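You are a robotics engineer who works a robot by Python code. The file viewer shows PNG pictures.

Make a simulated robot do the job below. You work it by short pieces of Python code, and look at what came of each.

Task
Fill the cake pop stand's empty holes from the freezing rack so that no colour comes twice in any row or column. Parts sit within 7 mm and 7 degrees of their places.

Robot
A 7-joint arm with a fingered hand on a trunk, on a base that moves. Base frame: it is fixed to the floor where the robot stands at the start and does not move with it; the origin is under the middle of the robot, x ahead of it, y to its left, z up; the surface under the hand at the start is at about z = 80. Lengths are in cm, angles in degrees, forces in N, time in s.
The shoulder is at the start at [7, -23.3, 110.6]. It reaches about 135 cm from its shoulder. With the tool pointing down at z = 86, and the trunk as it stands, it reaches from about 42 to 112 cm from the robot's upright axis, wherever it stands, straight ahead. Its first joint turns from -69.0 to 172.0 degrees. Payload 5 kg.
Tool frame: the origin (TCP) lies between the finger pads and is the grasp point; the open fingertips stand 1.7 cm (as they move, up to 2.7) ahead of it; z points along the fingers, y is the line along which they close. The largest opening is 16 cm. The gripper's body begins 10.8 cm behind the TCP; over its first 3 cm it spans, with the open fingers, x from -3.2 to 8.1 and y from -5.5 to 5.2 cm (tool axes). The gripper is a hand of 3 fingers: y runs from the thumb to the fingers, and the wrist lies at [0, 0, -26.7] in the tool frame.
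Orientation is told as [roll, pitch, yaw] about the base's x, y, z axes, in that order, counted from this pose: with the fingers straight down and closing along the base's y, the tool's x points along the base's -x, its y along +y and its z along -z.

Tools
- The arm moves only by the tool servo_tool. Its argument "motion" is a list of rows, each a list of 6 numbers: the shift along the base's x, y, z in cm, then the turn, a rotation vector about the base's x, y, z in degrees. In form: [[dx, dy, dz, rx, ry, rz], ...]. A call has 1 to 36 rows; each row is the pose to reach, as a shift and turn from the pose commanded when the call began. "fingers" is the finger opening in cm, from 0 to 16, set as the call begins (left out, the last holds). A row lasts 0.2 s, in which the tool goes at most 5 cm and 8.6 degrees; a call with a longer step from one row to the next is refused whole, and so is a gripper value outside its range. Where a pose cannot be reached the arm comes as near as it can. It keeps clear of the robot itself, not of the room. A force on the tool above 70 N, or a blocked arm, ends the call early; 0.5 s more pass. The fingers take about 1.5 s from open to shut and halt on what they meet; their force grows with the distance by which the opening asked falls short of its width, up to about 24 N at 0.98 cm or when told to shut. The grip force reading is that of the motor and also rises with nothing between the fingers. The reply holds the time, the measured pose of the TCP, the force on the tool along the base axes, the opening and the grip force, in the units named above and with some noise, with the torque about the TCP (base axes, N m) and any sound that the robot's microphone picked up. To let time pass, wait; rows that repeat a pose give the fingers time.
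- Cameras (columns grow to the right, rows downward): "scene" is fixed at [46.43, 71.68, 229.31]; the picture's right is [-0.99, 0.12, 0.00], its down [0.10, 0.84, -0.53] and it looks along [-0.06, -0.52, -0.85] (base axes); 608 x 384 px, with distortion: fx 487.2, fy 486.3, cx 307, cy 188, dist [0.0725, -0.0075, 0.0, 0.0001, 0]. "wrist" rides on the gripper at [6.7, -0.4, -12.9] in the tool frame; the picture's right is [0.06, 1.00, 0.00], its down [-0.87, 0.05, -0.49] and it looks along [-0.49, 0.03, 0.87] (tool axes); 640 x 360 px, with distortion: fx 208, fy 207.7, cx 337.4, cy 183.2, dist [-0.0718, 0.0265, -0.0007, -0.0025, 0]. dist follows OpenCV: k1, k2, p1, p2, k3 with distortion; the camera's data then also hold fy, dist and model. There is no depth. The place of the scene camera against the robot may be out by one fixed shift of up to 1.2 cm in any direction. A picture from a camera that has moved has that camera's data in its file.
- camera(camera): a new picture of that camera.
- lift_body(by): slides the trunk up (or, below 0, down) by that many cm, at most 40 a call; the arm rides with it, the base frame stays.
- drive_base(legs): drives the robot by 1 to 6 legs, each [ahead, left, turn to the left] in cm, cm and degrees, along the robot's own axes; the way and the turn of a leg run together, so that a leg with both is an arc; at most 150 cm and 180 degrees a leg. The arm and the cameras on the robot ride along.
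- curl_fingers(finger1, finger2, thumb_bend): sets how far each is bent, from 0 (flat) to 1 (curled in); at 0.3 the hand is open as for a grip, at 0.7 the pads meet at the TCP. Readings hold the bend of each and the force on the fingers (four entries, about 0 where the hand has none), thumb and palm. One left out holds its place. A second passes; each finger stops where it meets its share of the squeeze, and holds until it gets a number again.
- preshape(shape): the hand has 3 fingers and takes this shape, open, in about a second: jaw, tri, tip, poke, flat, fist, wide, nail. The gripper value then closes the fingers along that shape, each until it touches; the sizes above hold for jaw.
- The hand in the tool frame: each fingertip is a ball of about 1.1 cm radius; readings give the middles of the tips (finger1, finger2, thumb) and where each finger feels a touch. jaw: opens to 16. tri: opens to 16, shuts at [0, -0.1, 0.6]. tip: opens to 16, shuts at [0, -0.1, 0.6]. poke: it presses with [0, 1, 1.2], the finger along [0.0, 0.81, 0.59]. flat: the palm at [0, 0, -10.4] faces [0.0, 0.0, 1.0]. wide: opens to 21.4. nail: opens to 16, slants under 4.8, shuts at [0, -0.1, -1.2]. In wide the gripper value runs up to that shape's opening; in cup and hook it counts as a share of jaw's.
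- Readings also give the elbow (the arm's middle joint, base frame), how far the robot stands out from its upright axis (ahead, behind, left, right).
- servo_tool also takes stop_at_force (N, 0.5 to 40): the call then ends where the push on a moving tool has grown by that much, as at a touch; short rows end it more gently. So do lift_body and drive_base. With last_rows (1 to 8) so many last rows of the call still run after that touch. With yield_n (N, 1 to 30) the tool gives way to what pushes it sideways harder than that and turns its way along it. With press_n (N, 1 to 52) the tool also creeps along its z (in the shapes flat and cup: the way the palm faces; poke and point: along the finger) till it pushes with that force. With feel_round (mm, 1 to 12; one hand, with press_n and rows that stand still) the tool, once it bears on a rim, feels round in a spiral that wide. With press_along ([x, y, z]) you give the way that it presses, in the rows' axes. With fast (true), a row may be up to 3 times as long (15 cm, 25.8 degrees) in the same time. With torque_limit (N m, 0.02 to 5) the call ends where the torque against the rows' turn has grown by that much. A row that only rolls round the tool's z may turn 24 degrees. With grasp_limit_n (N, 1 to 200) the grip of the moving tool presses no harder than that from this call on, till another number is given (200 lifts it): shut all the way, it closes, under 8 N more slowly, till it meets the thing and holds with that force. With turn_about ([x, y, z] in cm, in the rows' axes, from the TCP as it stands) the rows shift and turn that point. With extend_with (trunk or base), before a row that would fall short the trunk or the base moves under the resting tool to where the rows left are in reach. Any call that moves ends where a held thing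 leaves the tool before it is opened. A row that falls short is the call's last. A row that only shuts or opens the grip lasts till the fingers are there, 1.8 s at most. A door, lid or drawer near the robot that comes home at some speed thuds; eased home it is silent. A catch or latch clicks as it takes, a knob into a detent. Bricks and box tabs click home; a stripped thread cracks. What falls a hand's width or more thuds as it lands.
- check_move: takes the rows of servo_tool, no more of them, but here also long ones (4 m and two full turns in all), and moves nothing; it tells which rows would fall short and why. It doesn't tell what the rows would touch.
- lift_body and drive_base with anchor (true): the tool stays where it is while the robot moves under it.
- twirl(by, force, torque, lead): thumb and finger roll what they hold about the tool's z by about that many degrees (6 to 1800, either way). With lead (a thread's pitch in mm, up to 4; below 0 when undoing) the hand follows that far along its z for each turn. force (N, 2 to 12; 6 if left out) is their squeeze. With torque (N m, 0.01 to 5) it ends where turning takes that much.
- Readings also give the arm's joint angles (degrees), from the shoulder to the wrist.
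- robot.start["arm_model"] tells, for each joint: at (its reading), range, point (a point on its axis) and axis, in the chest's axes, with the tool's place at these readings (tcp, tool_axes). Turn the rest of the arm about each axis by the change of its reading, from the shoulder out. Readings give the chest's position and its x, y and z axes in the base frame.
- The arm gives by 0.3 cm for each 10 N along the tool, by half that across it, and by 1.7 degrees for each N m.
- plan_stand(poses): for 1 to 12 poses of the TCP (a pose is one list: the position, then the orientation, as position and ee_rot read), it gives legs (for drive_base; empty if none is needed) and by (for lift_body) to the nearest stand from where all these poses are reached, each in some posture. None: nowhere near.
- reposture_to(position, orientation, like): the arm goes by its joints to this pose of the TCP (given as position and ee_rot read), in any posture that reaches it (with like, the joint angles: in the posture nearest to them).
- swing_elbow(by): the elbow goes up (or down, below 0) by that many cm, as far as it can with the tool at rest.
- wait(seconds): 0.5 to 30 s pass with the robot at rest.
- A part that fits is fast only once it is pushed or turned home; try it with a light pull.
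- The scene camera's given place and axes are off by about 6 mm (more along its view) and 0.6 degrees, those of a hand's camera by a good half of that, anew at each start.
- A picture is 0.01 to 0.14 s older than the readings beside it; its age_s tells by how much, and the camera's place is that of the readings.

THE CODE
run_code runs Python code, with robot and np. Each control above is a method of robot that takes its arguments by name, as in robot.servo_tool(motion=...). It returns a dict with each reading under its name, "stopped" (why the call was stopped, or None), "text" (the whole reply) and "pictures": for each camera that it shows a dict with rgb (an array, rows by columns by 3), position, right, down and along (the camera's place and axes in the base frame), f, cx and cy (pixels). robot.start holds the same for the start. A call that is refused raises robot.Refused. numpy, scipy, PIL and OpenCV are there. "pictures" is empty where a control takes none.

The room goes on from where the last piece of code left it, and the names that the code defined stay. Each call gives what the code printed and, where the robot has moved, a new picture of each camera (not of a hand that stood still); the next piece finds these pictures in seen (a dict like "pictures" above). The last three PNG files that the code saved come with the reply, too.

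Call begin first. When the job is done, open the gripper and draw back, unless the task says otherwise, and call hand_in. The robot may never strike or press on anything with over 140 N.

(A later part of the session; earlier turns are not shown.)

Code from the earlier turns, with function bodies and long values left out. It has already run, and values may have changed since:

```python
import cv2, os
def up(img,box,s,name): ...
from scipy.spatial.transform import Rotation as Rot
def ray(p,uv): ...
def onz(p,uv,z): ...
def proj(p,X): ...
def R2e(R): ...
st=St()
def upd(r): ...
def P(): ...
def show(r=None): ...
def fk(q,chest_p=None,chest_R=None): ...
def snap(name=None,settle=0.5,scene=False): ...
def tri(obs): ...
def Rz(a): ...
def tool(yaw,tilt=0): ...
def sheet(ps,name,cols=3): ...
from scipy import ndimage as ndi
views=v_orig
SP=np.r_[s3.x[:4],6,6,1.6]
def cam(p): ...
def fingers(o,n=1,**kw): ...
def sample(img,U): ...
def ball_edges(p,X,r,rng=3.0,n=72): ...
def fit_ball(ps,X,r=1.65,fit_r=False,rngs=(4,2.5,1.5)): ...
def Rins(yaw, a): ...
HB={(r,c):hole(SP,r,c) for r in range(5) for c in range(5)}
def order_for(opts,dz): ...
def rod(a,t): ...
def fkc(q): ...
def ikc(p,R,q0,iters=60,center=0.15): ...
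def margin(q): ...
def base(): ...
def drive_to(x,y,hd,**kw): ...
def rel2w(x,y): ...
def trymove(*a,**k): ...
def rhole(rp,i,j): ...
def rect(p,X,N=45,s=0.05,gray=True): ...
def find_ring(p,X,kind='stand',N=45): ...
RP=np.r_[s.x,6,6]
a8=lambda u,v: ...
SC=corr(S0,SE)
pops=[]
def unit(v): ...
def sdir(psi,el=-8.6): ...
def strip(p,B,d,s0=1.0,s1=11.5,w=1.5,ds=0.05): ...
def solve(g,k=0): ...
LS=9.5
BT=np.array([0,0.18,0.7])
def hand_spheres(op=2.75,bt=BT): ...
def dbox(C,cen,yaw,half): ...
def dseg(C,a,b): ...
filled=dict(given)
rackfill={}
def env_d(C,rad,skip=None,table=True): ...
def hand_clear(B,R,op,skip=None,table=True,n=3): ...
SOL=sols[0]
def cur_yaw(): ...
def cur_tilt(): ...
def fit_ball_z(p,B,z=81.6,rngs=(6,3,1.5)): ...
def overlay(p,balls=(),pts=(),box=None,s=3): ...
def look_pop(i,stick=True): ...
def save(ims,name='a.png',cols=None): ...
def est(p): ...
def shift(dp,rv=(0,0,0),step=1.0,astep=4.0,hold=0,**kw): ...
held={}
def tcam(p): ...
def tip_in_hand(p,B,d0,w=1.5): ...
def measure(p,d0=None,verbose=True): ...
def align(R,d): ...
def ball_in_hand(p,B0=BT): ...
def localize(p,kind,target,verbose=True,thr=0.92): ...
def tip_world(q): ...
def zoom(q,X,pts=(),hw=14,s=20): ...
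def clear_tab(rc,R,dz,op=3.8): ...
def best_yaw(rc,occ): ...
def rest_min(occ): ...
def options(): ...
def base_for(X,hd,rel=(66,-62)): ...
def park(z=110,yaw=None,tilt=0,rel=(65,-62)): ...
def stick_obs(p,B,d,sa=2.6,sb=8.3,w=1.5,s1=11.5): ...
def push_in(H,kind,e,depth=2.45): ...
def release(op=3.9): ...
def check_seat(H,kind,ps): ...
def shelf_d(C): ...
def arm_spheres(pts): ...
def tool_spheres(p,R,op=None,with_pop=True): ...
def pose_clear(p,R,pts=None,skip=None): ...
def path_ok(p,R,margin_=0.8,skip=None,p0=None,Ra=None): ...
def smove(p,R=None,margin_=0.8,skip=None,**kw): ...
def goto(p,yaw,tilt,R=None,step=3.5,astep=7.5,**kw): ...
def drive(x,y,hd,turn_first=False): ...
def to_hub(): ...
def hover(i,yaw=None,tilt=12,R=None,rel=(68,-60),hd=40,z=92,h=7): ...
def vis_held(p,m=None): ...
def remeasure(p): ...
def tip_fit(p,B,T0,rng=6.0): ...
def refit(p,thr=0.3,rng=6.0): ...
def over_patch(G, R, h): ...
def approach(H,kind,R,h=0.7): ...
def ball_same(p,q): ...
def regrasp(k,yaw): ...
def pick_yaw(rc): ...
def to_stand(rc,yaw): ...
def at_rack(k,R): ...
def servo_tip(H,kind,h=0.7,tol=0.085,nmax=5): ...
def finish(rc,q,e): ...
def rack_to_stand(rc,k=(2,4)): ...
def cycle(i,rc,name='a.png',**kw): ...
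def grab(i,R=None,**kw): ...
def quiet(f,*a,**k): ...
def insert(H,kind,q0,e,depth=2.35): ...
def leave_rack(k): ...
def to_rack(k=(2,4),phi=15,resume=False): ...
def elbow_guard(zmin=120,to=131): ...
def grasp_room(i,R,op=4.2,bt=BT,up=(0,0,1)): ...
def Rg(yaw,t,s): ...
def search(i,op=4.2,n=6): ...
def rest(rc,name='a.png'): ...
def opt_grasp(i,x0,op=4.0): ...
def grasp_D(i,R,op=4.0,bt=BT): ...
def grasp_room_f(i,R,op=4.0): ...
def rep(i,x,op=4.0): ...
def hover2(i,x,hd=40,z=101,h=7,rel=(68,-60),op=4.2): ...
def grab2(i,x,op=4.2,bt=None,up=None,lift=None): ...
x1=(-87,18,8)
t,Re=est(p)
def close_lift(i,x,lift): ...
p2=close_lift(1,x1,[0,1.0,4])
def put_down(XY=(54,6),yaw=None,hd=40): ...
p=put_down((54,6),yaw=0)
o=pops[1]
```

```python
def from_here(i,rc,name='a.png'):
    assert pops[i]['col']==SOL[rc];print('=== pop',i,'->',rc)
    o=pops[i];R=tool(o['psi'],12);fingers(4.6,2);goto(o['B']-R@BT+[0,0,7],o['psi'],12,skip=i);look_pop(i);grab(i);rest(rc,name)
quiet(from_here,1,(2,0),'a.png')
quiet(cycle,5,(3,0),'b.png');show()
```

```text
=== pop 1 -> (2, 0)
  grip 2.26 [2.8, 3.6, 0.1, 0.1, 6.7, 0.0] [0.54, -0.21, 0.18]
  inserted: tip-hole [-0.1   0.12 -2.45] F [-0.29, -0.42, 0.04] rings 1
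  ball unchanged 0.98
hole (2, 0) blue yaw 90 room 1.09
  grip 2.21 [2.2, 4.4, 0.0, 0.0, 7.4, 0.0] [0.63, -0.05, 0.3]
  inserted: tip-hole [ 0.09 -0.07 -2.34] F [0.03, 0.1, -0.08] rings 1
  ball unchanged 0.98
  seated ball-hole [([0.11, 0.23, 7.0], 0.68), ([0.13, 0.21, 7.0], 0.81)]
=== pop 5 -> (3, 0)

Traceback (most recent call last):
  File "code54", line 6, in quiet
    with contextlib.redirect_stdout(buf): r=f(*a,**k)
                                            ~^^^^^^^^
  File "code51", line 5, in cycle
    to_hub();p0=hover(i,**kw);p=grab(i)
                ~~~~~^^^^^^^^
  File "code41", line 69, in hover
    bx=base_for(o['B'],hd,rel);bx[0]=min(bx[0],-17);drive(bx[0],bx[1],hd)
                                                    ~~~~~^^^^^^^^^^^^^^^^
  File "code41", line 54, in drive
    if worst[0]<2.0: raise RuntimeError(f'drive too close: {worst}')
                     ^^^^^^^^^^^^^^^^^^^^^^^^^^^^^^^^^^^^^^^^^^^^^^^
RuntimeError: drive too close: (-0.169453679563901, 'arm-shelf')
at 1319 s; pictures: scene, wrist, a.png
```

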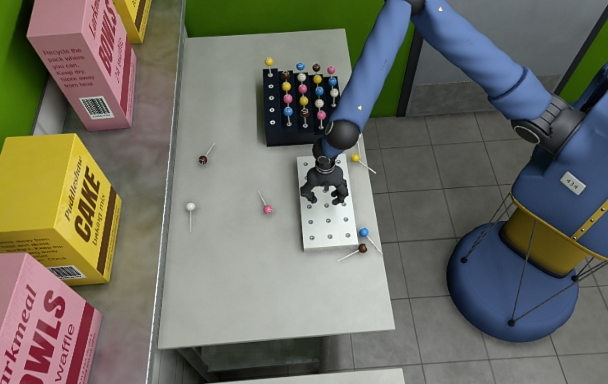

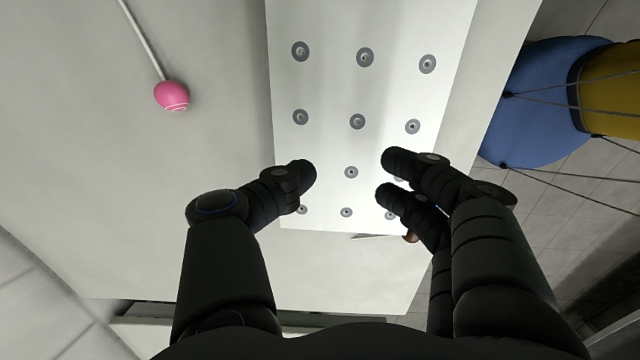

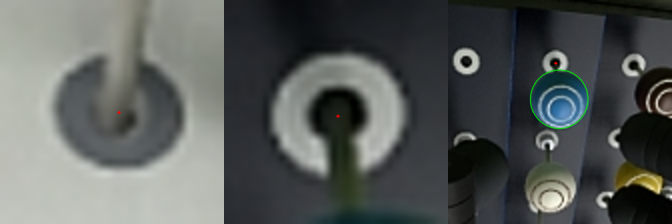

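```python
for uv in [(158,348),(186,37),(170,215),(176,140)]: print('table back edge',onz(SC,uv,80))
def wall_img(p,x0,ys,zs):
    Y,Z=np.meshgrid(ys,zs);X=x0+Y*np.tan(np.radians(2.4))
    Pw=np.c_[X.ravel(),Y.ravel(),Z.ravel()];U=proj(p,Pw).reshape(Y.shape+(2,));front=((Pw-p['position'])@p['along']).reshape(Y.shape)>0.4*np.linalg.norm(Pw-p['position'],axis=1).reshape(Y.shape)
    g=sample(cv2.cvtColor(p['rgb'],cv2.COLOR_RGB2GRAY),U);ok=front&(U[...,0]>2)&(U[...,0]<637)&(U[...,1]>2)&(U[...,1]<357)&(g>70)
    return cv2.GaussianBlur(g,(0,0),1.5)-cv2.GaussianBlur(g,(0,0),6),ndi.binary_erosion(ok,iterations=8),g
ys=np.arange(-50,30,0.2);zs=np.arange(82,112,0.2)
cand=[v for v in views if v['tcp'][0]>60 and v['tcp'][2]>88]
print([(v['tcp'].round(0).tolist(),R2e(v['R']).round(0).tolist()) for v in cand])
ref=cam([v for v in views if abs(v['tcp'][0]-45)<1 and abs(v['tcp'][2]-98.9)<0.5][0])
for v in cand[::2]:
    p=cam(v);sc=[]
    for x0 in np.arange(84,94,0.25):
        a,ma,_=wall_img(ref,x0,ys,zs);b,mb,_=wall_img(p,x0,ys,zs);m=ma&mb
        sc.append((np.corrcoef(a[m],b[m])[0,1] if m.sum()>2000 else 0,x0,int(m.sum())))
    print(v['tcp'].round(0),max(sc))
```

```text
table back edge [88.82 29.8  80.  ]
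table back edge [  82.45 -105.92   80.  ]
table back edge [ 87.   -15.52  80.  ]
table back edge [ 85.74 -48.54  80.  ]
[([63.0, 12.0, 89.0], [0.0, -12.0, 133.0]), ([63.0, 13.0, 90.0], [0.0, -12.0, 134.0]), ([74.0, 13.0, 89.0], [0.0, -12.0, 29.0]), ([74.0, 13.0, 90.0], [-0.0, -12.0, 29.0]), ([62.0, -5.0, 89.0], [0.0, -12.0, -42.0]), ([62.0, -5.0, 90.0], [-0.0, -12.0, -41.0]), ([64.0, -23.0, 89.0], [-0.0, -12.0, 90.0]), ([64.0, -23.0, 90.0], [1.0, -12.0, 90.0])]
[63. 12. 89.] (0, np.float64(93.75), 0)
code18:9: RuntimeWarning: overflow encountered in cast
  U=np.asarray(U,np.float32);sh=U.shape[:-1]
[74. 13. 89.] (np.float64(0.45807739631703476), np.float64(89.25), 6434)
[62. -5. 89.] (np.float64(0.6345243567657973), np.float64(89.75), 6089)
[ 64. -23.  89.] (np.float64(0.6723170995371748), np.float64(89.5), 7145)
at 1319 s; pictures: none, as the robot has not moved
```

```python
p=cam(views[4]);up(p['rgb'],(335,165,435,255),8,'a.png')
nw=Rz(-2.4)[:,0];ny=Rz(-2.4)[:,1]
def onplane(p,uv,X0,n): d=ray(p,uv)[0];return p['position']+d*((np.array(X0)-p['position'])@n)/(d@n)
a=onplane(p,(387,180.5),[89.5,0,0],nw);print('bracket at wall, bottom',a,'shelf at wall',onplane(p,(347,202),[89.5,0,0],nw))
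for uv in[(398.5,200.5),(393.5,223.5)]: print(onplane(p,uv,a,ny))
s_=onplane(p,(347,202),[89.5,0,0],nw);print('shelf front under',onplane(p,(351,237.5),s_,np.array([0,0,1.])),onplane(p,(430,237.5),s_,np.array([0,0,1.])))
d1=ray(SC,(187,2))[0];d2=ray(SC,(149,380))[0];n=np.cross(d1,d2)
for uv in [(352,243),(430,243),(600,243)]: print('front top',onplane(p,uv,SC['position'],n))
```

```text
bracket at wall, bottom [ 87.96 -36.68 140.72] shelf at wall [ 87.35 -51.27 150.5 ]
[ 73.32 -36.07 141.15]
[ 73.56 -36.08 150.2 ]
shelf front under [ 65.87 -50.9  150.5 ] [ 67.09 -25.87 150.5 ]
front top [ 64.43 -50.6  151.38]
front top [ 65.66 -26.18 151.51]
front top [ 68.74  34.61 151.78]
at 1319 s; pictures: a.png
```

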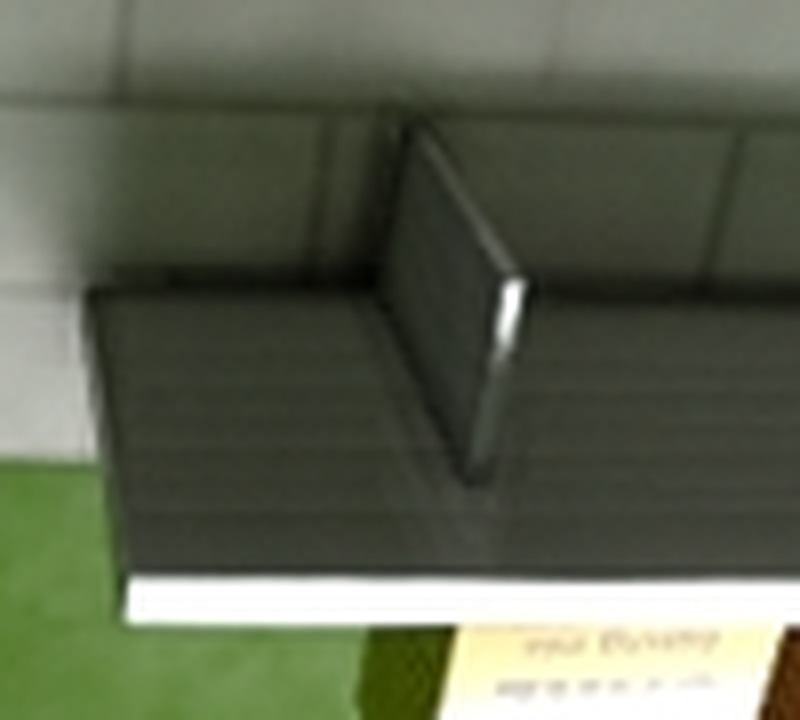

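```python
def shelf_d(C):
    d1=dbox(C,np.array([78.5,0,171.5]),-2.5,np.array([12.5,52.5,24.]))
    d2=np.minimum(dbox(C,np.array([80,-36.3,144.5]),-2.5,np.array([9,1.8,6.])),dbox(C,np.array([83.5,46,144.5]),-2.5,np.array([9,4,6.])))
    wall=(np.array([89.2,0])-C[:,:2])@Rz(-2.4)[:2,0]
    side=C[:,1]+106
    return np.min([d1,d2,wall,side],0)
o=pops[5];park(90,o['psi'],0,rel=(65,-60))
drive(-19,-15,40);show()
R=tool(o['psi'],12);goto(o['B']-R@BT+[-4,0,6],o['psi'],12,skip=5);p=look_pop(5);show()
pts=fk(st.r['joint angles'])[2];A=arm_spheres(pts);print((shelf_d(A[:,:3])-A[:,3]).round(1))
S=hand_spheres(4.6);C=S[:,:3]@R.T+o['B'];print('hand to wall',(shelf_d(C)-S[:,3]).min())
```

```text
t 1323.5 pos [68.71, -19.33, 89.7] rot [0.0, 0.1, 89.0] F [0.6, -0.5, 0.3] open 4.65 ff 0.0 q [-23.9, 126.8, 10.0, 107.4, -62.0, 25.9, -14.2] elbow [42.57, -51.16, 141.87] base [-19.4, -14.1, 39.4]
pop 5 B [ 79.69 -17.33  81.6 ] d [-0.01  0.01  0.  ] q 0.82 psi 95.6 (6.7) sc 4.4 w0 0.04 se 8.90
t 1325.1 pos [75.78, -17.62, 88.23] rot [0.2, -12.0, 88.8] F [0.4, 0.0, -0.5] open 4.65 ff 0.0 q [-27.1, 121.5, 11.6, 98.2, -54.4, 28.9, -19.4] elbow [44.5, -53.35, 136.74] base [-19.41, -14.09, 39.4]
[65.5 60.9 56.3 51.7 47.1 42.5 37.9 33.3 28.7 24.2 19.6 15.1 15.1 13.8 12.9 12.2 12.  10.1  8.7  8.   7.9  8.8 10.7 11.5 11.5 11.3 11.  10.7 10.4 10.2  9.9
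  9.6  9.3  9.1  8.8  8.5]
hand to wall 0.7064733432257961
at 1325 s; pictures: scene, wrist
```

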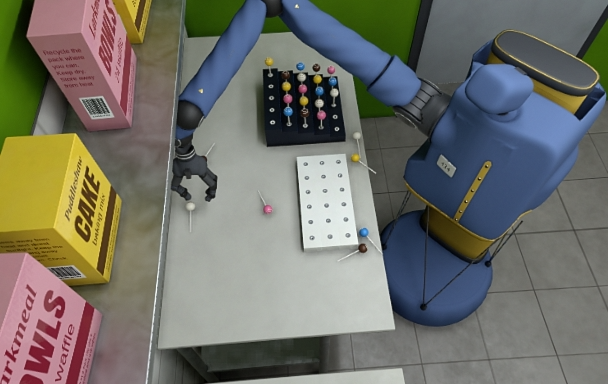

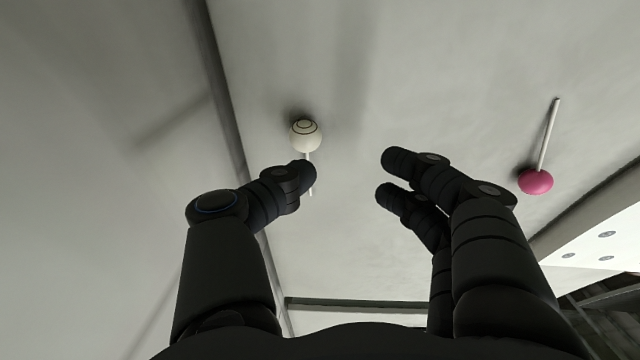

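```python
o['psi']=89.;R=Rg(89,9,-4);S=hand_spheres(4.3);C=S[:,:3]@R.T+o['B'];print('hand to wall',(shelf_d(C)-S[:,3]).min())
fingers(4.3,2)
def pose_clear(p,R,pts=None,skip=None):
    C,rad=tool_spheres(p,R);D=env_d(C,rad,skip);D['shelf']=float((shelf_d(C)-rad).min())
    if pts is not None:
        A=arm_spheres(pts);D['arm-shelf']=float((shelf_d(A[:,:3])-A[:,3]).min())-2;D['arm-table']=min(env_d(A[12:,:3],A[12:,3]).values())-3
    k=min(D,key=D.get);return D[k],k
smove(o['B']-R@BT+[0,0,5.5],R,skip=5,step=1,stop_at_force=4);look_pop(5)
p=grab(5,Rg(o['psi'],9,-4),op=4.3,lift=(-1.5,0,3));print(held['d'],held['d0'])
smove(P()+[-8,0,3],step=1.5);show();save(vis_held(p))
```

```text
hand to wall 1.1963485500941373
pop 5 B [ 79.81 -17.3   81.6 ] d [0.11 0.03 0.  ] q 0.86 psi 89.0 (-0.0) sc 23.2 w0 0.02 se 9.75
  clearance table 0.16
  clearance table 0.22
pop 5 B [ 79.84 -17.26  81.6 ] d [0.04 0.04 0.  ] q 0.76
pop 5 B [ 79.76 -17.23  81.6 ] d [-0.08  0.02  0.  ] q 0.81
STOPPED: stopped in row 4: the force on the tool changed by as much as was asked; the commanded pose now lies on the row's line, as far along as the tool got
Traceback (most recent call last):
  File "code75", line 10, in <module>
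    p=grab(5,Rg(o['psi'],9,-4),op=4.3,lift=(-1.5,0,3));print(held['d'],held['d0'])
  File "code53", line 18, in grab
    p=_grab(i,R,**kw);held['d0']=R_.T@sdir(pops[i]['psi']);return p
  File "code43", line 13, in grab
    if r['stopped']: raise RuntimeError('touch on the way down')
                     ^^^^^^^^^^^^^^^^^^^^^^^^^^^^^^^^^^^^^^^^^^^
RuntimeError: touch on the way down
at 1333 s; pictures: scene, wrist
```

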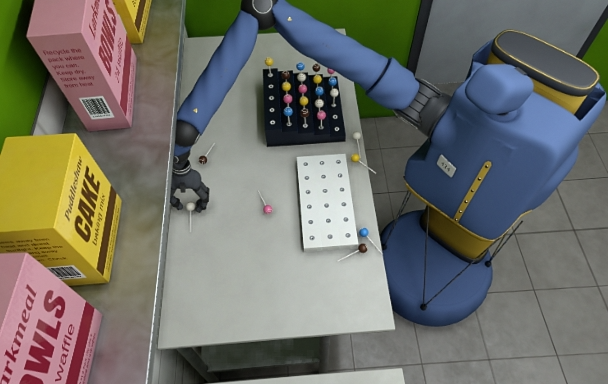

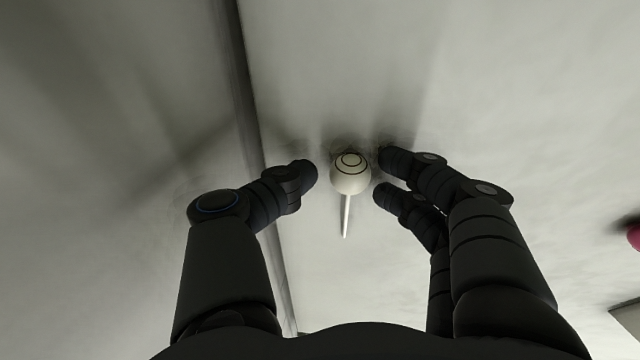

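```python
print(st.r['ft_force'],st.r['finger forces'],st.r.get('touch'))
p=look_pop(5,False);t,Re=est(p);print(Re.T@(pops[5]['B']-t),t,st.r['mean force'],st.r['finger forces'],st.r.get('touch'))
print([(t+Re@np.array(f)).round(2) for f in st.r['fingertips']])
```

```text
[0.3, -0.9, 0.6] [1.5, 0.0, 0.0, 0.0, 0.0, 0.0] [[2.13, 3.14, 1.84], None, None]
pop 5 B [ 79.72 -17.32  81.6 ] d [-0.04 -0.09  0.  ] q 0.84
[0.12 0.2  0.72] [ 79.86 -17.32  82.34] [0.31, -0.2, 2.07] [1.8, 0.0, 0.0, 0.0, 0.1, 0.0] [[2.11, 3.11, 1.97], None, None]
[array([ 76.69, -18.63,  81.25]), array([ 76.71, -15.66,  81.79]), array([ 83.24, -17.35,  82.12])]
at 1334 s; pictures: scene, wrist
```

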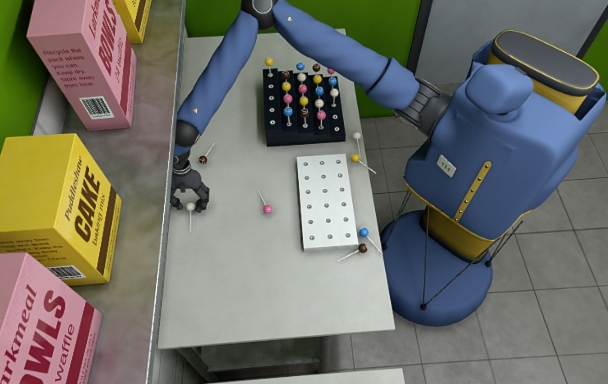

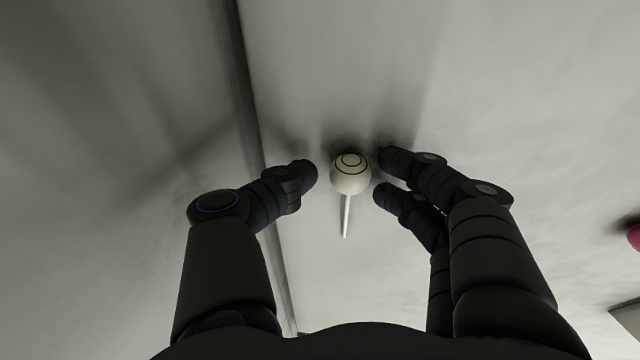

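```python
shift([0,0,0.15],step=0.15)
p=close_lift(5,(89,9,-4),(-1.5,0,3));held['d0']=held['d'].copy();print(held['d'])
smove(P()+[-8,0,3],step=1.5);show()
quiet(rest,(3,0));show()
```

```text
grip 2.26 [4.4, 1.9, 0.0, 0.0, 6.1, 0.1] [0.0, -0.13, 0.4]
  ball in hand [-0.    0.25  1.11] 0.5217391304347826 2.27
[-0.95  0.03  0.3 ]
t 1342.4 pos [70.35, -17.22, 88.51] rot [-4.2, -9.1, 88.8] F [-0.7, -0.6, 0.6] open 2.2 ff 5.2 q [-21.1, 120.9, 9.5, 109.0, -56.1, 20.2, -12.9] elbow [42.26, -55.45, 138.13] base [-19.41, -14.09, 39.5]
  inserted: tip-hole [-0.02  0.09 -2.38] F [0.03, -0.08, -0.38] rings 2
  ball unchanged 0.98
hole (3, 0) white yaw 140 room 1.12
  grip 2.36 [2.5, 3.3, 0.0, 0.0, 6.1, 0.1] [-0.07, -0.09, 0.06]
  inserted: tip-hole [-0.01  0.02 -2.29] F [0.32, 0.19, -0.67] rings 2
  ball unchanged 0.96
  seated ball-hole [([0.02, -0.02, 7.0], 0.77), ([-0.01, -0.04, 7.0], 0.96)]
t 1417.2 pos [41.38, -68.21, 105.01] rot [0.0, -1.2, 139.9] F [-0.7, -0.2, -0.2] open 3.84 ff 0.1 q [-16.9, 135.9, 7.4, 98.5, -67.0, 41.4, -102.4] elbow [-1.53, -75.91, 149.89] base [-34.81, -19.03, 10.1]
at 1417 s; pictures: scene, wrist, a.png
```

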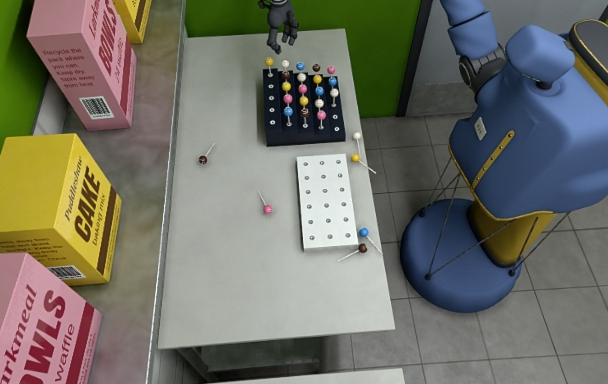

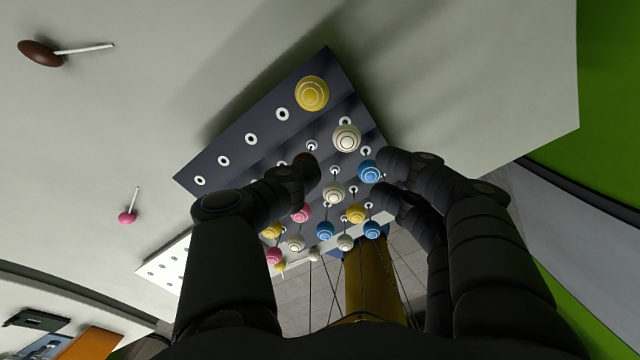

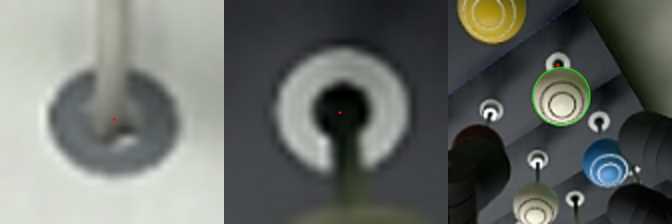

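```python
quiet(cycle,4,(4,1),'a.png')
to_hub();o=pops[0];yw=o['psi']-12
park(90,yw,0,rel=(65,-60));show();drive(-18,-42,46);show()
R=tool(yw,10);goto(o['B']-R@BT+[0,0,6.5],yw,10,skip=0);p=look_pop(0);show()
A=arm_spheres(fk(st.r['joint angles'])[2]);print((shelf_d(A[:,:3])-A[:,3]).min())
```

```text
=== pop 4 -> (4, 1)
  grip 2.2 [2.0, 3.8, 0.0, 0.0, 6.1, 0.0] [-0.05, -0.12, 0.12]
  inserted: tip-hole [-0.03  0.14 -2.36] F [0.0, -0.16, -0.3] rings 1
  ball unchanged 0.93
hole (4, 1) pink yaw -50 room 1.81
  grip 2.32 [2.9, 3.9, 0.0, 0.0, 7.1, 0.0] [0.04, -0.15, 0.23]
  inserted: tip-hole [-0.08  0.   -2.49] F [-0.46, -0.17, -0.48] rings 2
  ball unchanged 0.97
  seated ball-hole [([0.04, -0.16, 7.0], 0.71), ([0.06, -0.23, 7.0], 0.81)]
t 1546.5 pos [32.46, -6.77, 90.03] rot [0.1, 0.1, -129.0] F [1.0, 0.6, 1.0] open 4.46 ff 0.1 q [-22.0, 135.4, -0.1, 109.1, -48.7, 29.7, -150.5] elbow [4.99, -34.38, 147.93] base [-55.97, -3.65, 40.7]
t 1552.0 pos [70.51, -36.98, 90.05] rot [-0.1, 0.2, -123.5] F [-0.4, 0.4, -0.3] open 4.46 ff 0.1 q [-21.9, 135.3, -0.2, 109.0, -48.6, 29.8, -150.6] elbow [45.51, -67.02, 147.69] base [-17.05, -41.91, 46.0]
pop 0 B [ 75.33 -36.83  81.6 ] d [-0.01 -0.    0.  ] q 0.92 psi 244.0 (1.0) sc 18.9 w0 -0.06 se 9.78
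t 1554.0 pos [75.09, -36.27, 88.51] rot [-0.2, -10.1, -129.0] F [-0.3, 0.1, -0.5] open 4.46 ff 0.0 q [-34.3, 139.8, 4.4, 95.7, -55.5, 40.0, -152.7] elbow [49.29, -58.28, 145.53] base [-17.05, -41.91, 46.0]
4.145721509716637
at 1554 s; pictures: scene, wrist, a.png
```

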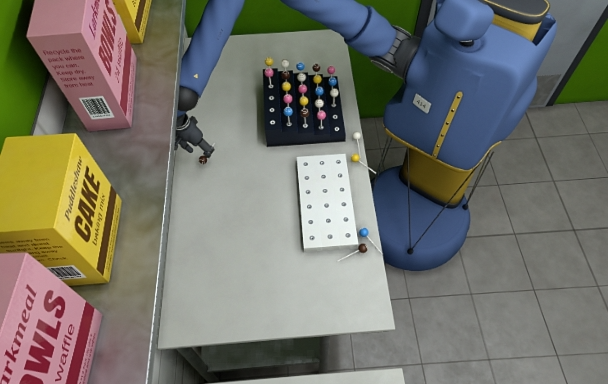

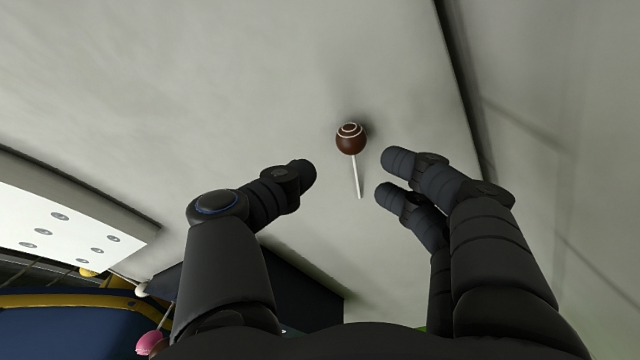

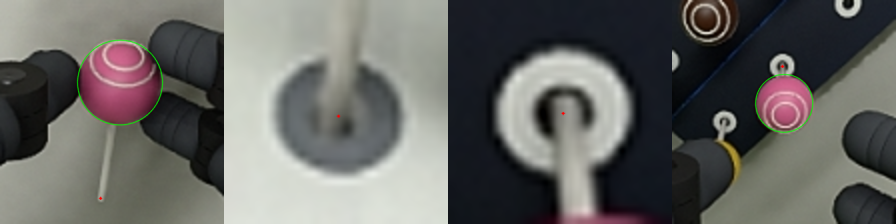

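```python
p=quiet(grab,0,tool(239,11));print(held['d'],held['d0']);show()
smove(P()+[-7,3,2.5],step=1.5);goto(P(),200,0)
drive(-40,-15,46)
quiet(rest,(4,2));show()
```

```text
grip 2.18 [4.1, 3.2, 0.0, 0.0, 7.8, 0.0] [0.12, -0.07, 0.11]
[-0.95  0.08  0.32] [-0.94  0.09  0.33]
t 1564.0 pos [75.32, -36.76, 85.36] rot [0.0, -10.8, -121.2] F [0.4, 0.0, 0.6] open 2.18 ff 8.3 q [-36.6, 140.5, 3.3, 96.5, -52.7, 37.7, -158.5] elbow [49.73, -56.95, 144.74] base [-17.05, -41.91, 46.0]
Traceback (most recent call last):
  File "code79", line 4, in <module>
    drive(-40,-15,46)
    ~~~~~^^^^^^^^^^^^
  File "code41", line 54, in drive
    if worst[0]<2.0: raise RuntimeError(f'drive too close: {worst}')
                     ^^^^^^^^^^^^^^^^^^^^^^^^^^^^^^^^^^^^^^^^^^^^^^^
RuntimeError: drive too close: (0.5906743484409589, 'rack')
at 1567 s; pictures: scene, wrist
```

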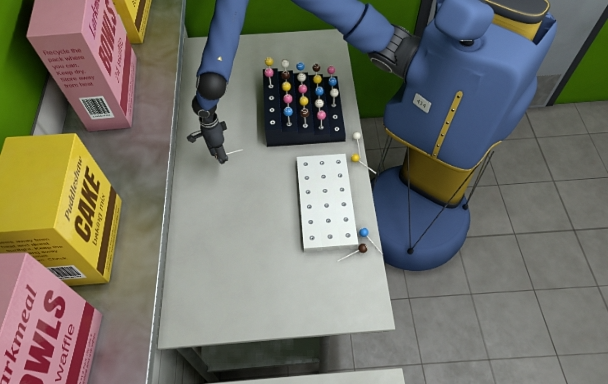

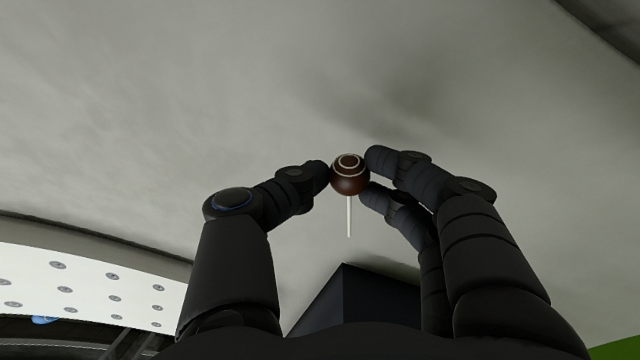

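```python
smove(P()+[-2,3,3.5],step=1.5);drive(-40,-15,46);show()
quiet(rest,(4,2));show()
```

```text
t 1571.8 pos [43.36, -3.56, 91.35] rot [0.2, -0.2, -159.6] F [-0.5, 0.7, 0.0] open 2.15 ff 8.2 q [-27.2, 131.0, 16.3, 110.9, -60.6, 26.9, -110.1] elbow [25.67, -40.1, 144.2] base [-40.38, -15.33, 46.4]
  refit B [-0.    0.17  0.82] q 0.54 T [-8.9   1.32  3.92] moved [ 0.01  0.34 -0.07] cost 0.49
  refit B [-0.    0.21  0.87] q 0.59 T [-8.96  1.03  3.92] moved [-0.04  0.06 -0.07] cost 0.04
  tip-hole [[0.04, 0.06, 0.75]] rings 2 tilt 0.2
  inserted: tip-hole [ 0.01  0.13 -2.4 ] F [0.13, -0.55, -0.36] rings 2
  ball unchanged 0.99

Traceback (most recent call last):
  File "code58", line 26, in to_rack
    return at_rack(k,R)
  File "code48", line 23, in at_rack
    q=insert(H,'rack',q,e);z2=zoom(q,H,[H],14,12);leave_rack(k)
                                                  ~~~~~~~~~~^^^
  File "code58", line 13, in leave_rack
    elbow_guard(115,126);move(P()+[3,1,4.5]);elbow_guard(124,131)
                                             ~~~~~~~~~~~^^^^^^^^^
  File "code61", line 5, in elbow_guard
    if st.r['joint angles'][1]<96: raise RuntimeError('shoulder near straight')
                                   ^^^^^^^^^^^^^^^^^^^^^^^^^^^^^^^^^^^^^^^^^^^^
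RuntimeError: shoulder near straight
at 1600 s; pictures: scene, wrist
```

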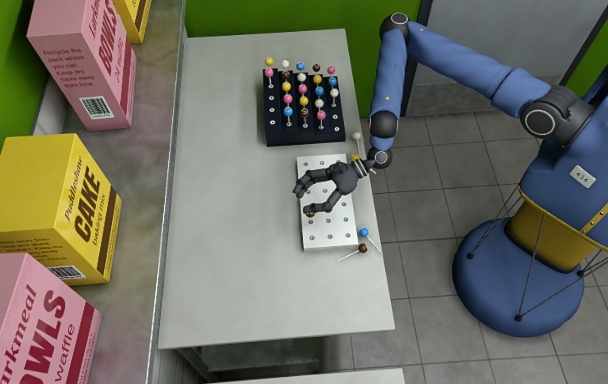

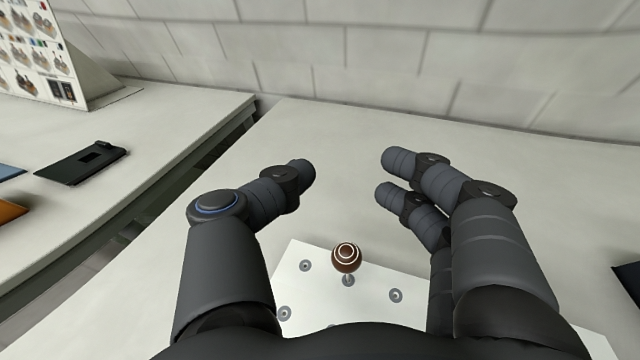

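```python
show();print(rackfill,held)
qa=np.array(st.r['joint angles']);qb=np.array([-14.,112,2,126,-36,-50,-132.])
for f in np.linspace(0,1,5):
    a,b,c,d=fk(qa*(1-f)+qb*f);print(a.round(0),c[3].round(0),c[4].round(0),c[5].round(0))
```

```text
t 1600.2 pos [40.78, -4.47, 99.56] rot [-14.5, 70.6, -178.7] F [0.6, -0.5, -0.8] open 4.5 ff 0.0 q [8.2, 91.7, -6.4, 128.0, -38.2, -54.8, -141.6] elbow [1.47, -59.39, 114.41] base [-57.75, -5.17, 40.3]
{(2, 4): 'brown'} {}
[ 40.  -4. 100.] [  2. -59. 114.] [ 14. -19. 114.] [ 16. -11. 109.]
[41. -6. 99.] [  1. -59. 119.] [ 15. -19. 115.] [ 17. -12. 109.]
[41. -6. 99.] [  2. -58. 123.] [ 15. -18. 116.] [ 17. -12. 109.]
[41. -6. 98.] [  2. -56. 128.] [ 15. -17. 116.] [ 17. -12. 109.]
[41. -5. 97.] [  3. -53. 132.] [ 15. -15. 116.] [ 18. -11. 108.]
at 1600 s; pictures: none, as the robot has not moved
```

```python
def fix_posture():
    upd(robot.lift_body(by=10))
    upd(robot.reposture_to(position=[float(x) for x in P()],orientation=[float(x) for x in st.r['ee_rot']],like=[-14.,112,2,126,-36,-50,-132.]));show()
    upd(robot.lift_body(by=float(110.3-st.r['chest position'][2])));upd(robot.wait(seconds=0.5));show()
fix_posture()
save(quiet(rack_to_stand,(4,2))[1:],'a.png');show()
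```

```text
t 1603.7 pos [40.96, -4.49, 109.63] rot [-15.0, 70.7, -179.3] F [0.2, -0.7, 0.0] open 4.5 ff 0.1 q [-4.8, 106.8, -4.9, 128.2, -26.1, -53.1, -133.7] elbow [1.27, -56.47, 137.61] base [-57.75, -5.17, 40.3]
t 1606.2 pos [40.92, -4.44, 97.95] rot [-14.8, 70.5, -179.2] F [-0.1, 0.3, 0.1] open 4.5 ff 0.1 q [-5.0, 106.8, -4.8, 128.1, -26.0, -53.1, -133.7] elbow [1.32, -56.22, 125.99] base [-57.75, -5.17, 40.3]
hole (4, 2) brown yaw -50 room 1.81
  grip 2.28 [1.9, 3.4, 0.1, 0.0, 5.7, 0.0] [-0.04, -0.05, -0.04]
  inserted: tip-hole [ 0.02 -0.18 -2.26] F [-0.16, -0.02, 0.05] rings 2
  ball unchanged 0.98
  seated ball-hole [([-0.23, -0.11, 7.0], 0.77), ([-0.26, -0.05, 7.0], 0.79)]
t 1653.9 pos [47.51, -56.61, 106.79] rot [1.1, -2.6, -49.7] F [-0.6, -0.2, -0.4] open 3.8 ff 0.0 q [-12.4, 137.1, 6.1, 101.0, -66.2, 39.6, 88.4] elbow [2.35, -63.62, 150.38] base [-27.51, -6.64, 10.2]
at 1654 s; pictures: scene, wrist, a.png
```

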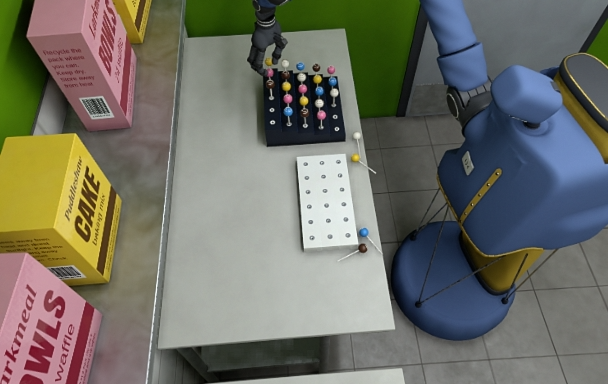

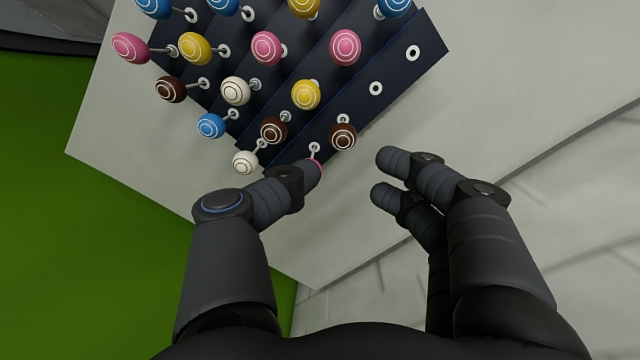

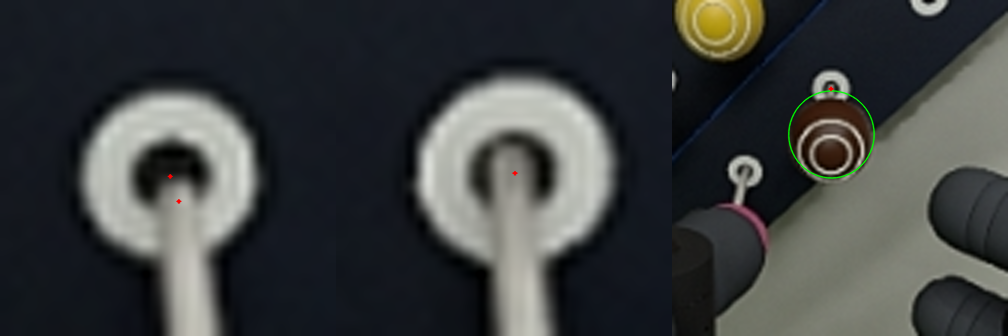

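```python
_hs=hand_spheres
def hand_spheres(op=2.75,bt=BT):
    e=(op-3.3)/2;X=[]
    for dx in(-0.6,0.6):
        X.append([dx,-2.8-e-0.42,0.5+1.25,0.1])
        for sx in(1.5,-1.5): X.append([sx+dx*0.9,2.7+e,0.6+1.17,0.1])
    X=np.array(X);X[:,:3]-=bt
    return np.vstack([_hs(op,bt),X])
to_hub();fingers(9,2)
n1=len(views)
drive(-68,-3,40)
for pp,y,t in[([22,1,91],90,-15),([20,4,91],0,-15),([24,5,91],180,-10),([22,8,91],-70,-15)]:
    goto(pp,y,t);snap()
goto([22,-10,100],60,0);drive(-70,-25,35)
for pp,y,t in[([17,-32,93],90,-10),([18,-30,93],0,-15),([20,-29,94],-60,-10)]:
    goto(pp,y,t);snap()
cv2_=[cam(p) for p in views[n1:]]
sheet(views[n1:],'a.png')
```

```text
at 1705 s; pictures: scene, wrist, a.png
```

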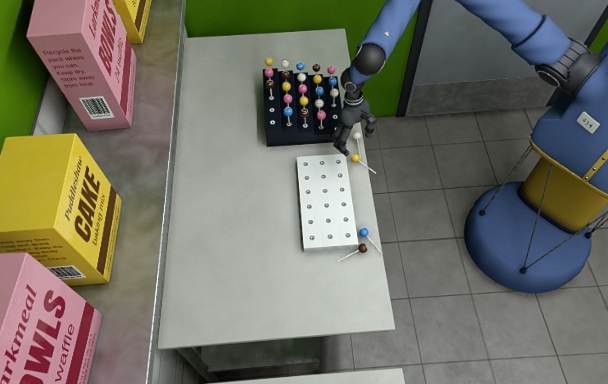

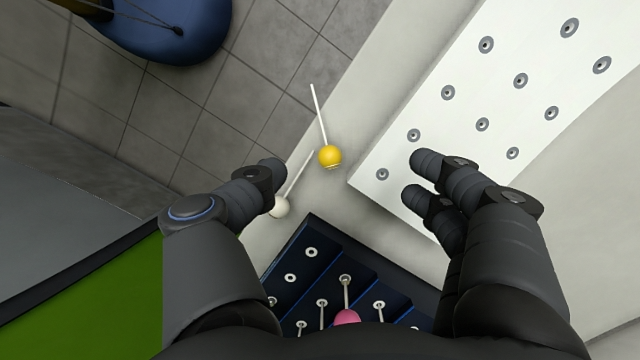

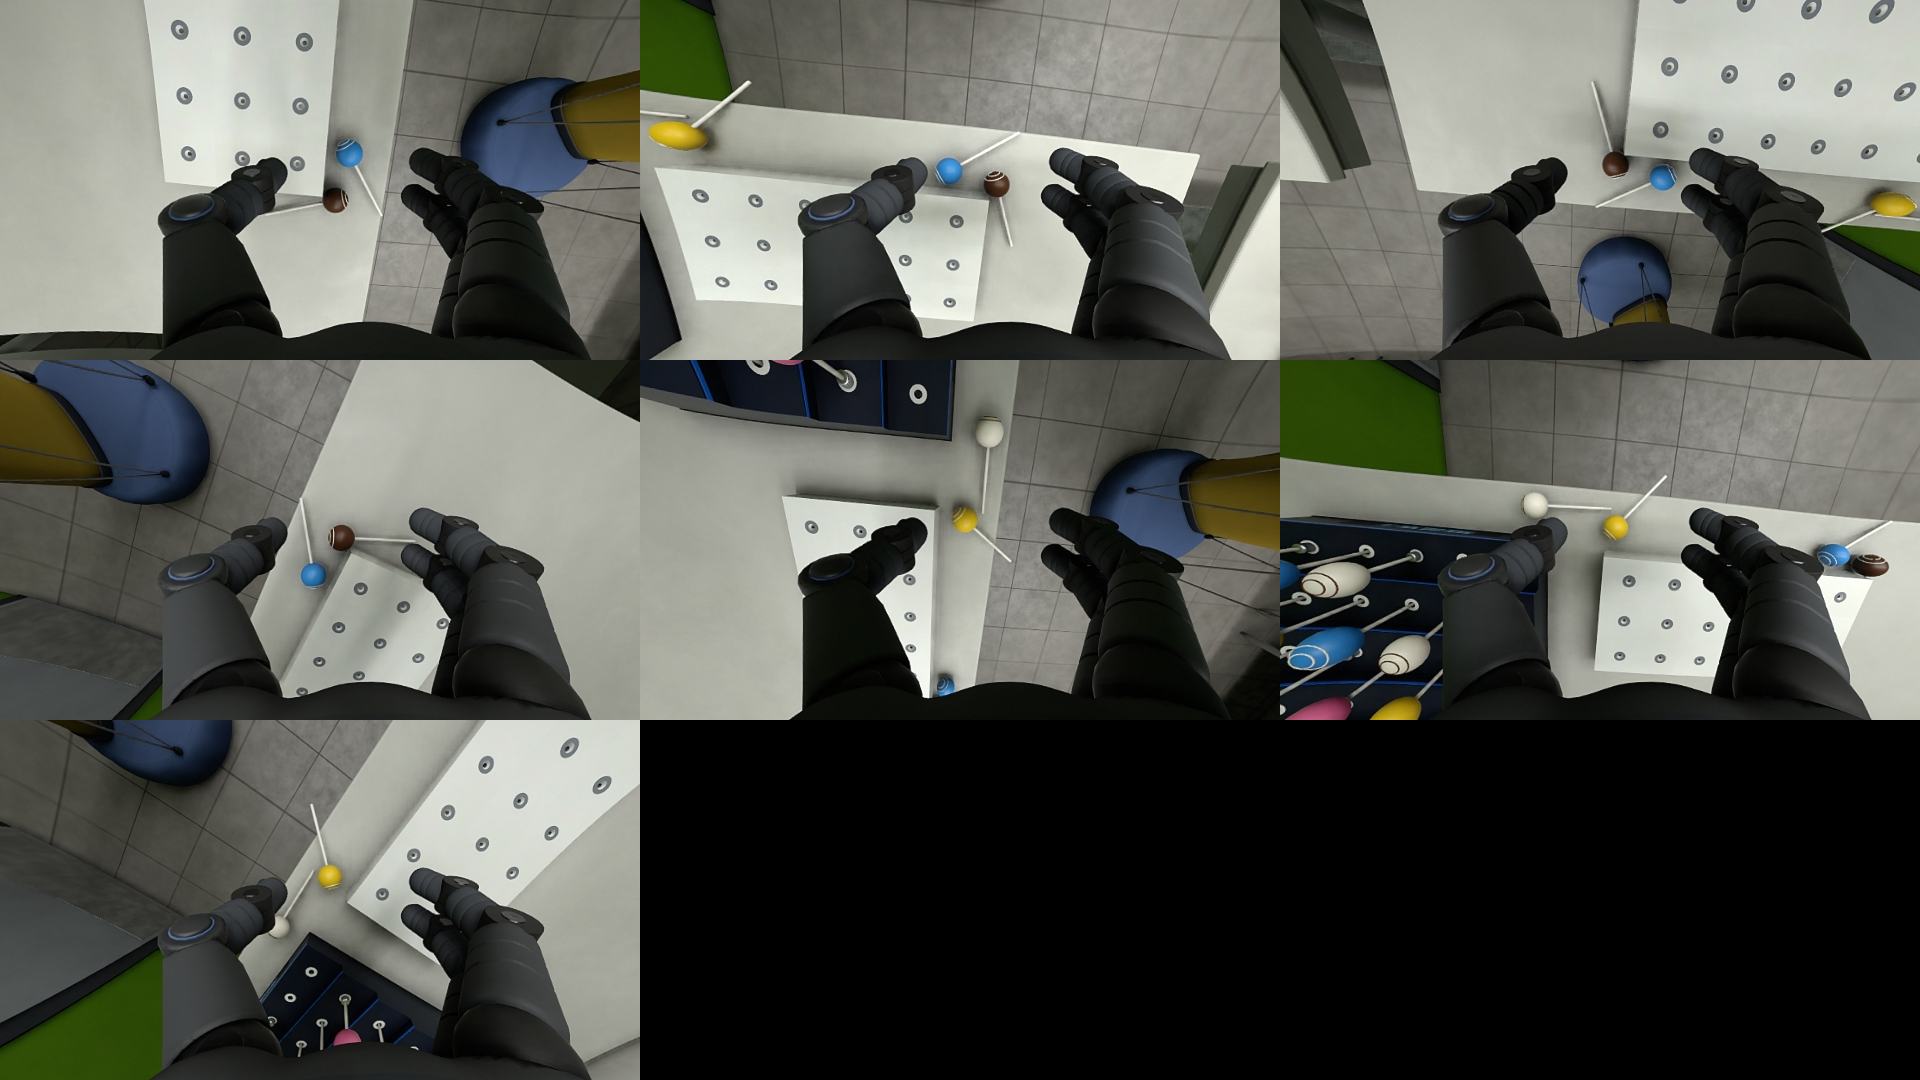

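```python
L_=[localize(p,'rack',rhole(RP,0,5) if k<4 else rhole(RP,0,0),verbose=False)[0] for k,p in enumerate(cv2_)]
for i,ks in((14,(0,1,2,3)),(15,(0,1,2,3)),(16,(4,5,6)),(17,(4,5))):
    o=pops[i];Bs=[fit_ball_z(L_[k],o['B'])[0] for k in ks];B=np.mean(Bs,0);ob=[]
    for k in ks:
        s=stick_obs(L_[k],B,sdir(o['psi'],-10),sb=7.5);ob.append((L_[k],s['uv']))
    T,e=tri(ob);print(i,B,np.std(Bs,0),'tip',T,e,np.linalg.norm(T-B).round(2),np.degrees(np.arctan2(*(T-B)[[1,0]])).round(1),np.degrees(np.arcsin(unit(T-B)[2])).round(1));o['B']=B
for k,uv in((0,(324,197)),(1,(348,200)),(2,(344,157)),(3,(351,194)),(4,(294,149)),(5,(324,197)),(6,(347,182))):
    X=onz(L_[k],uv,RP[2]);print('rack corner',X,(X-np.r_[RP[:2],0])@Rz(RP[3]))
for k,uv in((0,(395,135)),(0,(375,260)),(4,(371,100)),(4,(360,180)),(6,(335,60))): print('edge',onz(L_[k],uv,80))
print('stand corner',onz(L_[6],(310,212),80),(onz(L_[6],(310,212),80)-np.r_[SP[:2],0])@Rz(SP[3]))
```

```text
14 [22.67  5.87 81.6 ] [0.01 0.01 0.  ] tip [31.85  8.84 80.62] [6.63, 1.98, 2.75, 2.42] 9.7 17.9 -5.8
15 [21.35  0.14 81.6 ] [0.03 0.02 0.  ] tip [16.41  8.25 80.34] [0.23, 0.16, 0.13, 0.1] 9.58 121.3 -7.6
16 [ 19.13 -30.68  81.6 ] [0.01 0.01 0.  ] tip [ 12.28 -24.36  79.57] [0.11, 0.12, 0.14] 9.54 137.3 -12.3
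17 [ 16.84 -40.79  81.6 ] [0.03 0.01 0.  ] tip [ 16.96 -31.35  80.45] [0.09, 0.09] 9.52 89.3 -6.9
rack corner [23.93  5.05 83.27] [-9.25 18.54 83.27]
rack corner [24.2   4.91 83.27] [-8.98 18.41 83.27]
rack corner [23.94  4.96 83.27] [-9.24 18.45 83.27]
rack corner [24.26  4.88 83.27] [-8.92 18.38 83.27]
rack corner [ 22.64 -32.09  83.27] [ -8.97 -18.62  83.27]
rack corner [ 22.7  -31.87  83.27] [ -8.92 -18.4   83.27]
rack corner [ 22.64 -31.92  83.27] [ -8.99 -18.45  83.27]
edge [15.75 -2.24 80.  ]
edge [16.37 15.31 80.  ]
edge [ 13.83 -38.11  80.  ]
edge [ 14.21 -27.68  80.  ]
edge [ 13.45 -20.47  80.  ]
stand corner [ 21.38 -39.93  80.  ] [-14.95  15.49  80.  ]
at 1705 s; pictures: none, as the robot has not moved
```

```python
pops[14]['psi']=19.;pops[15]['psi']=121.3;pops[16].update(psi=137.3,el=-12.3);pops[17]['psi']=89.3
def env_d(C,rad,skip=None,table=True):
    D={}
    if table: D['table']=C[:,2]-80
    D['rack']=dbox(C,np.r_[RP[:2],80],RP[3],np.array([9.0,18.5,RP[2]-80]))
    D['stand']=np.min([dbox(C,np.r_[HB[(r,2)][:2],80],SP[3],np.array([3.0,15.5,HB[(r,2)][2]-80])) for r in range(5)],0)
    for k in filled:
        if k==skip: continue
        b=HB[k]+[0,0,7.0];D[k]=np.minimum(np.linalg.norm(C-b,axis=1)-1.6,dseg(C,HB[k],b)-0.2)
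    for k in rackfill:
        if ('r',)+k==skip: continue
        a=rhole(RP,*k);b=a+[0,0,7];D[('r',)+k]=np.minimum(np.linalg.norm(C-b,axis=1)-1.6,dseg(C,a,b)-0.2)
    for i,o in enumerate(pops):
        if o.get('gone') or i==skip: continue
        D[i]=np.minimum(np.linalg.norm(C-o['B'],axis=1)-1.6,dseg(C,o['B'],o['B']+LS*sdir(o['psi'],o.get('el',-8.6)))-0.2)
    return {k:float((v-rad).min()) for k,v in D.items()}
BT2=np.array([0,0.18,0.9])
def grasp_D(i,R,op=3.9,bt=BT2):
    o=pops[i];d=sdir(o['psi'],o.get('el',-8.6));out={}
    for op_,dz in((op,0),(2.4,0),(op,1.0),(op,2.2),(op,4)):
        S=hand_spheres(op_,bt);C=S[:,:3]@R.T+o['B']+[0,0,dz];D=env_d(C,S[:,3],i)
        D['own']=float((dseg(C,o['B']+1.6*d,o['B']+LS*d)-S[:,3]-0.2).min())
        if dz>0: D['ball']=float((np.linalg.norm(C-o['B'],axis=1)-S[:,3]-1.6).min())
        for k,v in D.items(): out[k]=min(out.get(k,9),v)
    return out
def grasp_room_f(i,R,op=3.9):
    D=grasp_D(i,R,op);D['table']+=0.2;D['own']+=0.1;D['ball']+=0.1;return min(D.values())
def best_grasps(i,op=3.9,n=4):
    sv=dict(filled)
    for k in sv:
        if k[1]<2 or k[0]>2 or i in(14,15): filled.pop(k)
    g=sorted([(grasp_room_f(i,Rg(y,t,s),op),y,t,s) for y in range(-180,180,10) for t in(-12,0,12) for s in(-10,0,10)],reverse=True);used=[];out=[]
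    for v,y,t,s in g:
        if all(abs((y-u+180)%360-180)>25 for u in used):
            used.append(y);out.append(opt_grasp(i,(y,t,s),op))
        if len(out)>=n: break
    filled.update(sv)
    for x,v in sorted(out,key=lambda t:-t[1]): rep(i,x,op)
for i in(17,16,14,15): best_grasps(i,n=3)
```

```text
17 [127.8   0.    0.2] [('table', 0.64), ('ball', 0.75), ('own', 0.78), ('stand', 0.88), ('rack', 4.94), ((1, 4), 4.98)] d [-0.77 -0.62  0.15]
17 [128.8   0.    0.2] [('table', 0.64), ('ball', 0.75), ('own', 0.75), ('stand', 0.95), ('rack', 4.89), ((1, 4), 4.91)] d [-0.76 -0.63  0.15]
17 [-0.4  2.1  5.1] [('table', 0.3), ('own', 0.39), ('ball', 0.78), ('stand', 2.11), (16, 3.67), ('rack', 5.16)] d [0.   0.97 0.24]
16 [171.   10.6   2.9] [('table', 0.37), (17, 0.57), ('ball', 0.71), ('own', 0.94), ('rack', 1.38), ('stand', 3.26)] d [-0.78 -0.56  0.27]
16 [-165.6   -2.6   -3.7] [('table', 0.36), ('own', 0.37), (17, 0.47), ('rack', 0.47), ('ball', 0.67), ('stand', 3.43)] d [-0.54 -0.82  0.18]
16 [40.1 -9.1  5.3] [('table', 0.23), ('own', 0.33), ('rack', 0.43), ('ball', 0.75), (17, 1.25), ('stand', 4.16)] d [0.1  0.96 0.26]
14 [-0.1  1.5 -9.6] [('table', 0.12), ('own', 0.22), (15, 0.32), ('rack', 0.32), ('ball', 0.6), ('stand', 9)] d [-0.93  0.35  0.12]
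14 [146.5  -7.9   9. ] [('table', 0.01), (15, 0.21), ('rack', 0.28), ('own', 0.29), ('ball', 0.72), ('stand', 9)] d [ 0.58 -0.81  0.11]
14 [-52.1  21.8  -1.8] [('table', -0.15), ('own', -0.05), (15, 0.05), ('rack', 0.06), ('ball', 0.55), ('stand', 9)] d [-0.24  0.94  0.23]
15 [157.2   0.  -10.9] [('table', 0.11), (14, 0.31), ('rack', 0.33), ('ball', 0.59), ('own', 0.95), ('stand', 9)] d [-0.8  -0.54  0.26]
15 [-179.1  -23.4    1.4] [('table', -0.06), ('own', 0.04), ('rack', 0.14), (14, 0.15), ('ball', 0.58), ('stand', 9)] d [-0.52 -0.85 -0.08]
15 [21.4 20.8  9.5] [('table', -0.07), ('own', 0.02), ('rack', 0.12), (14, 0.59), ('ball', 0.71), ('stand', 9)] d [0.21 0.95 0.24]
at 1705 s; pictures: none, as the robot has not moved
```

```python
goto([22,-22,100],128,0)
x=(128,0,0);p0=hover2(17,x,hd=35,z=101,op=4.0,h=7);show();rep(17,x,4.0)
pa,pb=grab2(17,x,op=4.0,lift=(-0.3,-0.5,4));show()
save([overlay(tcam(p),[],[held['T']],(220,110,480,290),2) for p in(pa,pb)])
```

```text
pop 17 B [ 16.8  -40.85  81.6 ] d [-0.05 -0.06  0.  ] q 0.77 psi 89.6 (0.3) sc 6.9 w0 0.02 se 8.55
t 1719.6 pos [16.97, -40.61, 89.33] rot [0.0, -0.1, 128.1] F [0.2, -1.0, 0.7] open 3.97 ff 0.0 q [-27.6, 128.8, 13.1, 103.2, -61.9, 28.0, -58.6] elbow [-12.73, -69.53, 140.73] base [-73.13, -30.24, 35.0]
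17 [128   0   0] [('table', 0.63), ('own', 0.78), ('ball', 0.79), ('stand', 0.88), ('rack', 5.0), ((1, 4), 5.07)] d [-0.77 -0.61  0.15]
pop 17 B [ 16.99 -40.96  81.6 ] d [ 0.2 -0.1  0. ] q 0.89
pop 17 B [ 16.88 -40.99  81.6 ] d [-0.11 -0.03  0.  ] q 0.86
pop 17 B [ 16.86 -40.92  81.6 ] d [-0.02  0.07  0.  ] q 0.85
pop 17 B [ 16.86 -40.95  81.6 ] d [-0.   -0.04  0.  ] q 0.86
  ball in tool [0.11 0.02 0.51] [0.0, 0.0, 0.1, 0.0, 0.1, 0.0]
  grip 2.25 [3.4, 3.9, 0.0, 0.0, 7.7, 0.1] [0.26, -0.01, -0.37]
  ball in hand (array([0.  , 0.24, 0.36]), 0.7777777777777778) 2.25
t 1732.3 pos [16.68, -41.33, 86.32] rot [-0.2, 0.1, 127.7] F [0.3, 0.3, -0.2] open 2.25 ff 7.8 q [-28.8, 127.2, 12.6, 104.7, -60.6, 24.9, -57.4] elbow [-12.05, -70.2, 139.33] base [-73.13, -30.24, 35.0]
at 1732 s; pictures: scene, wrist, a.png
```

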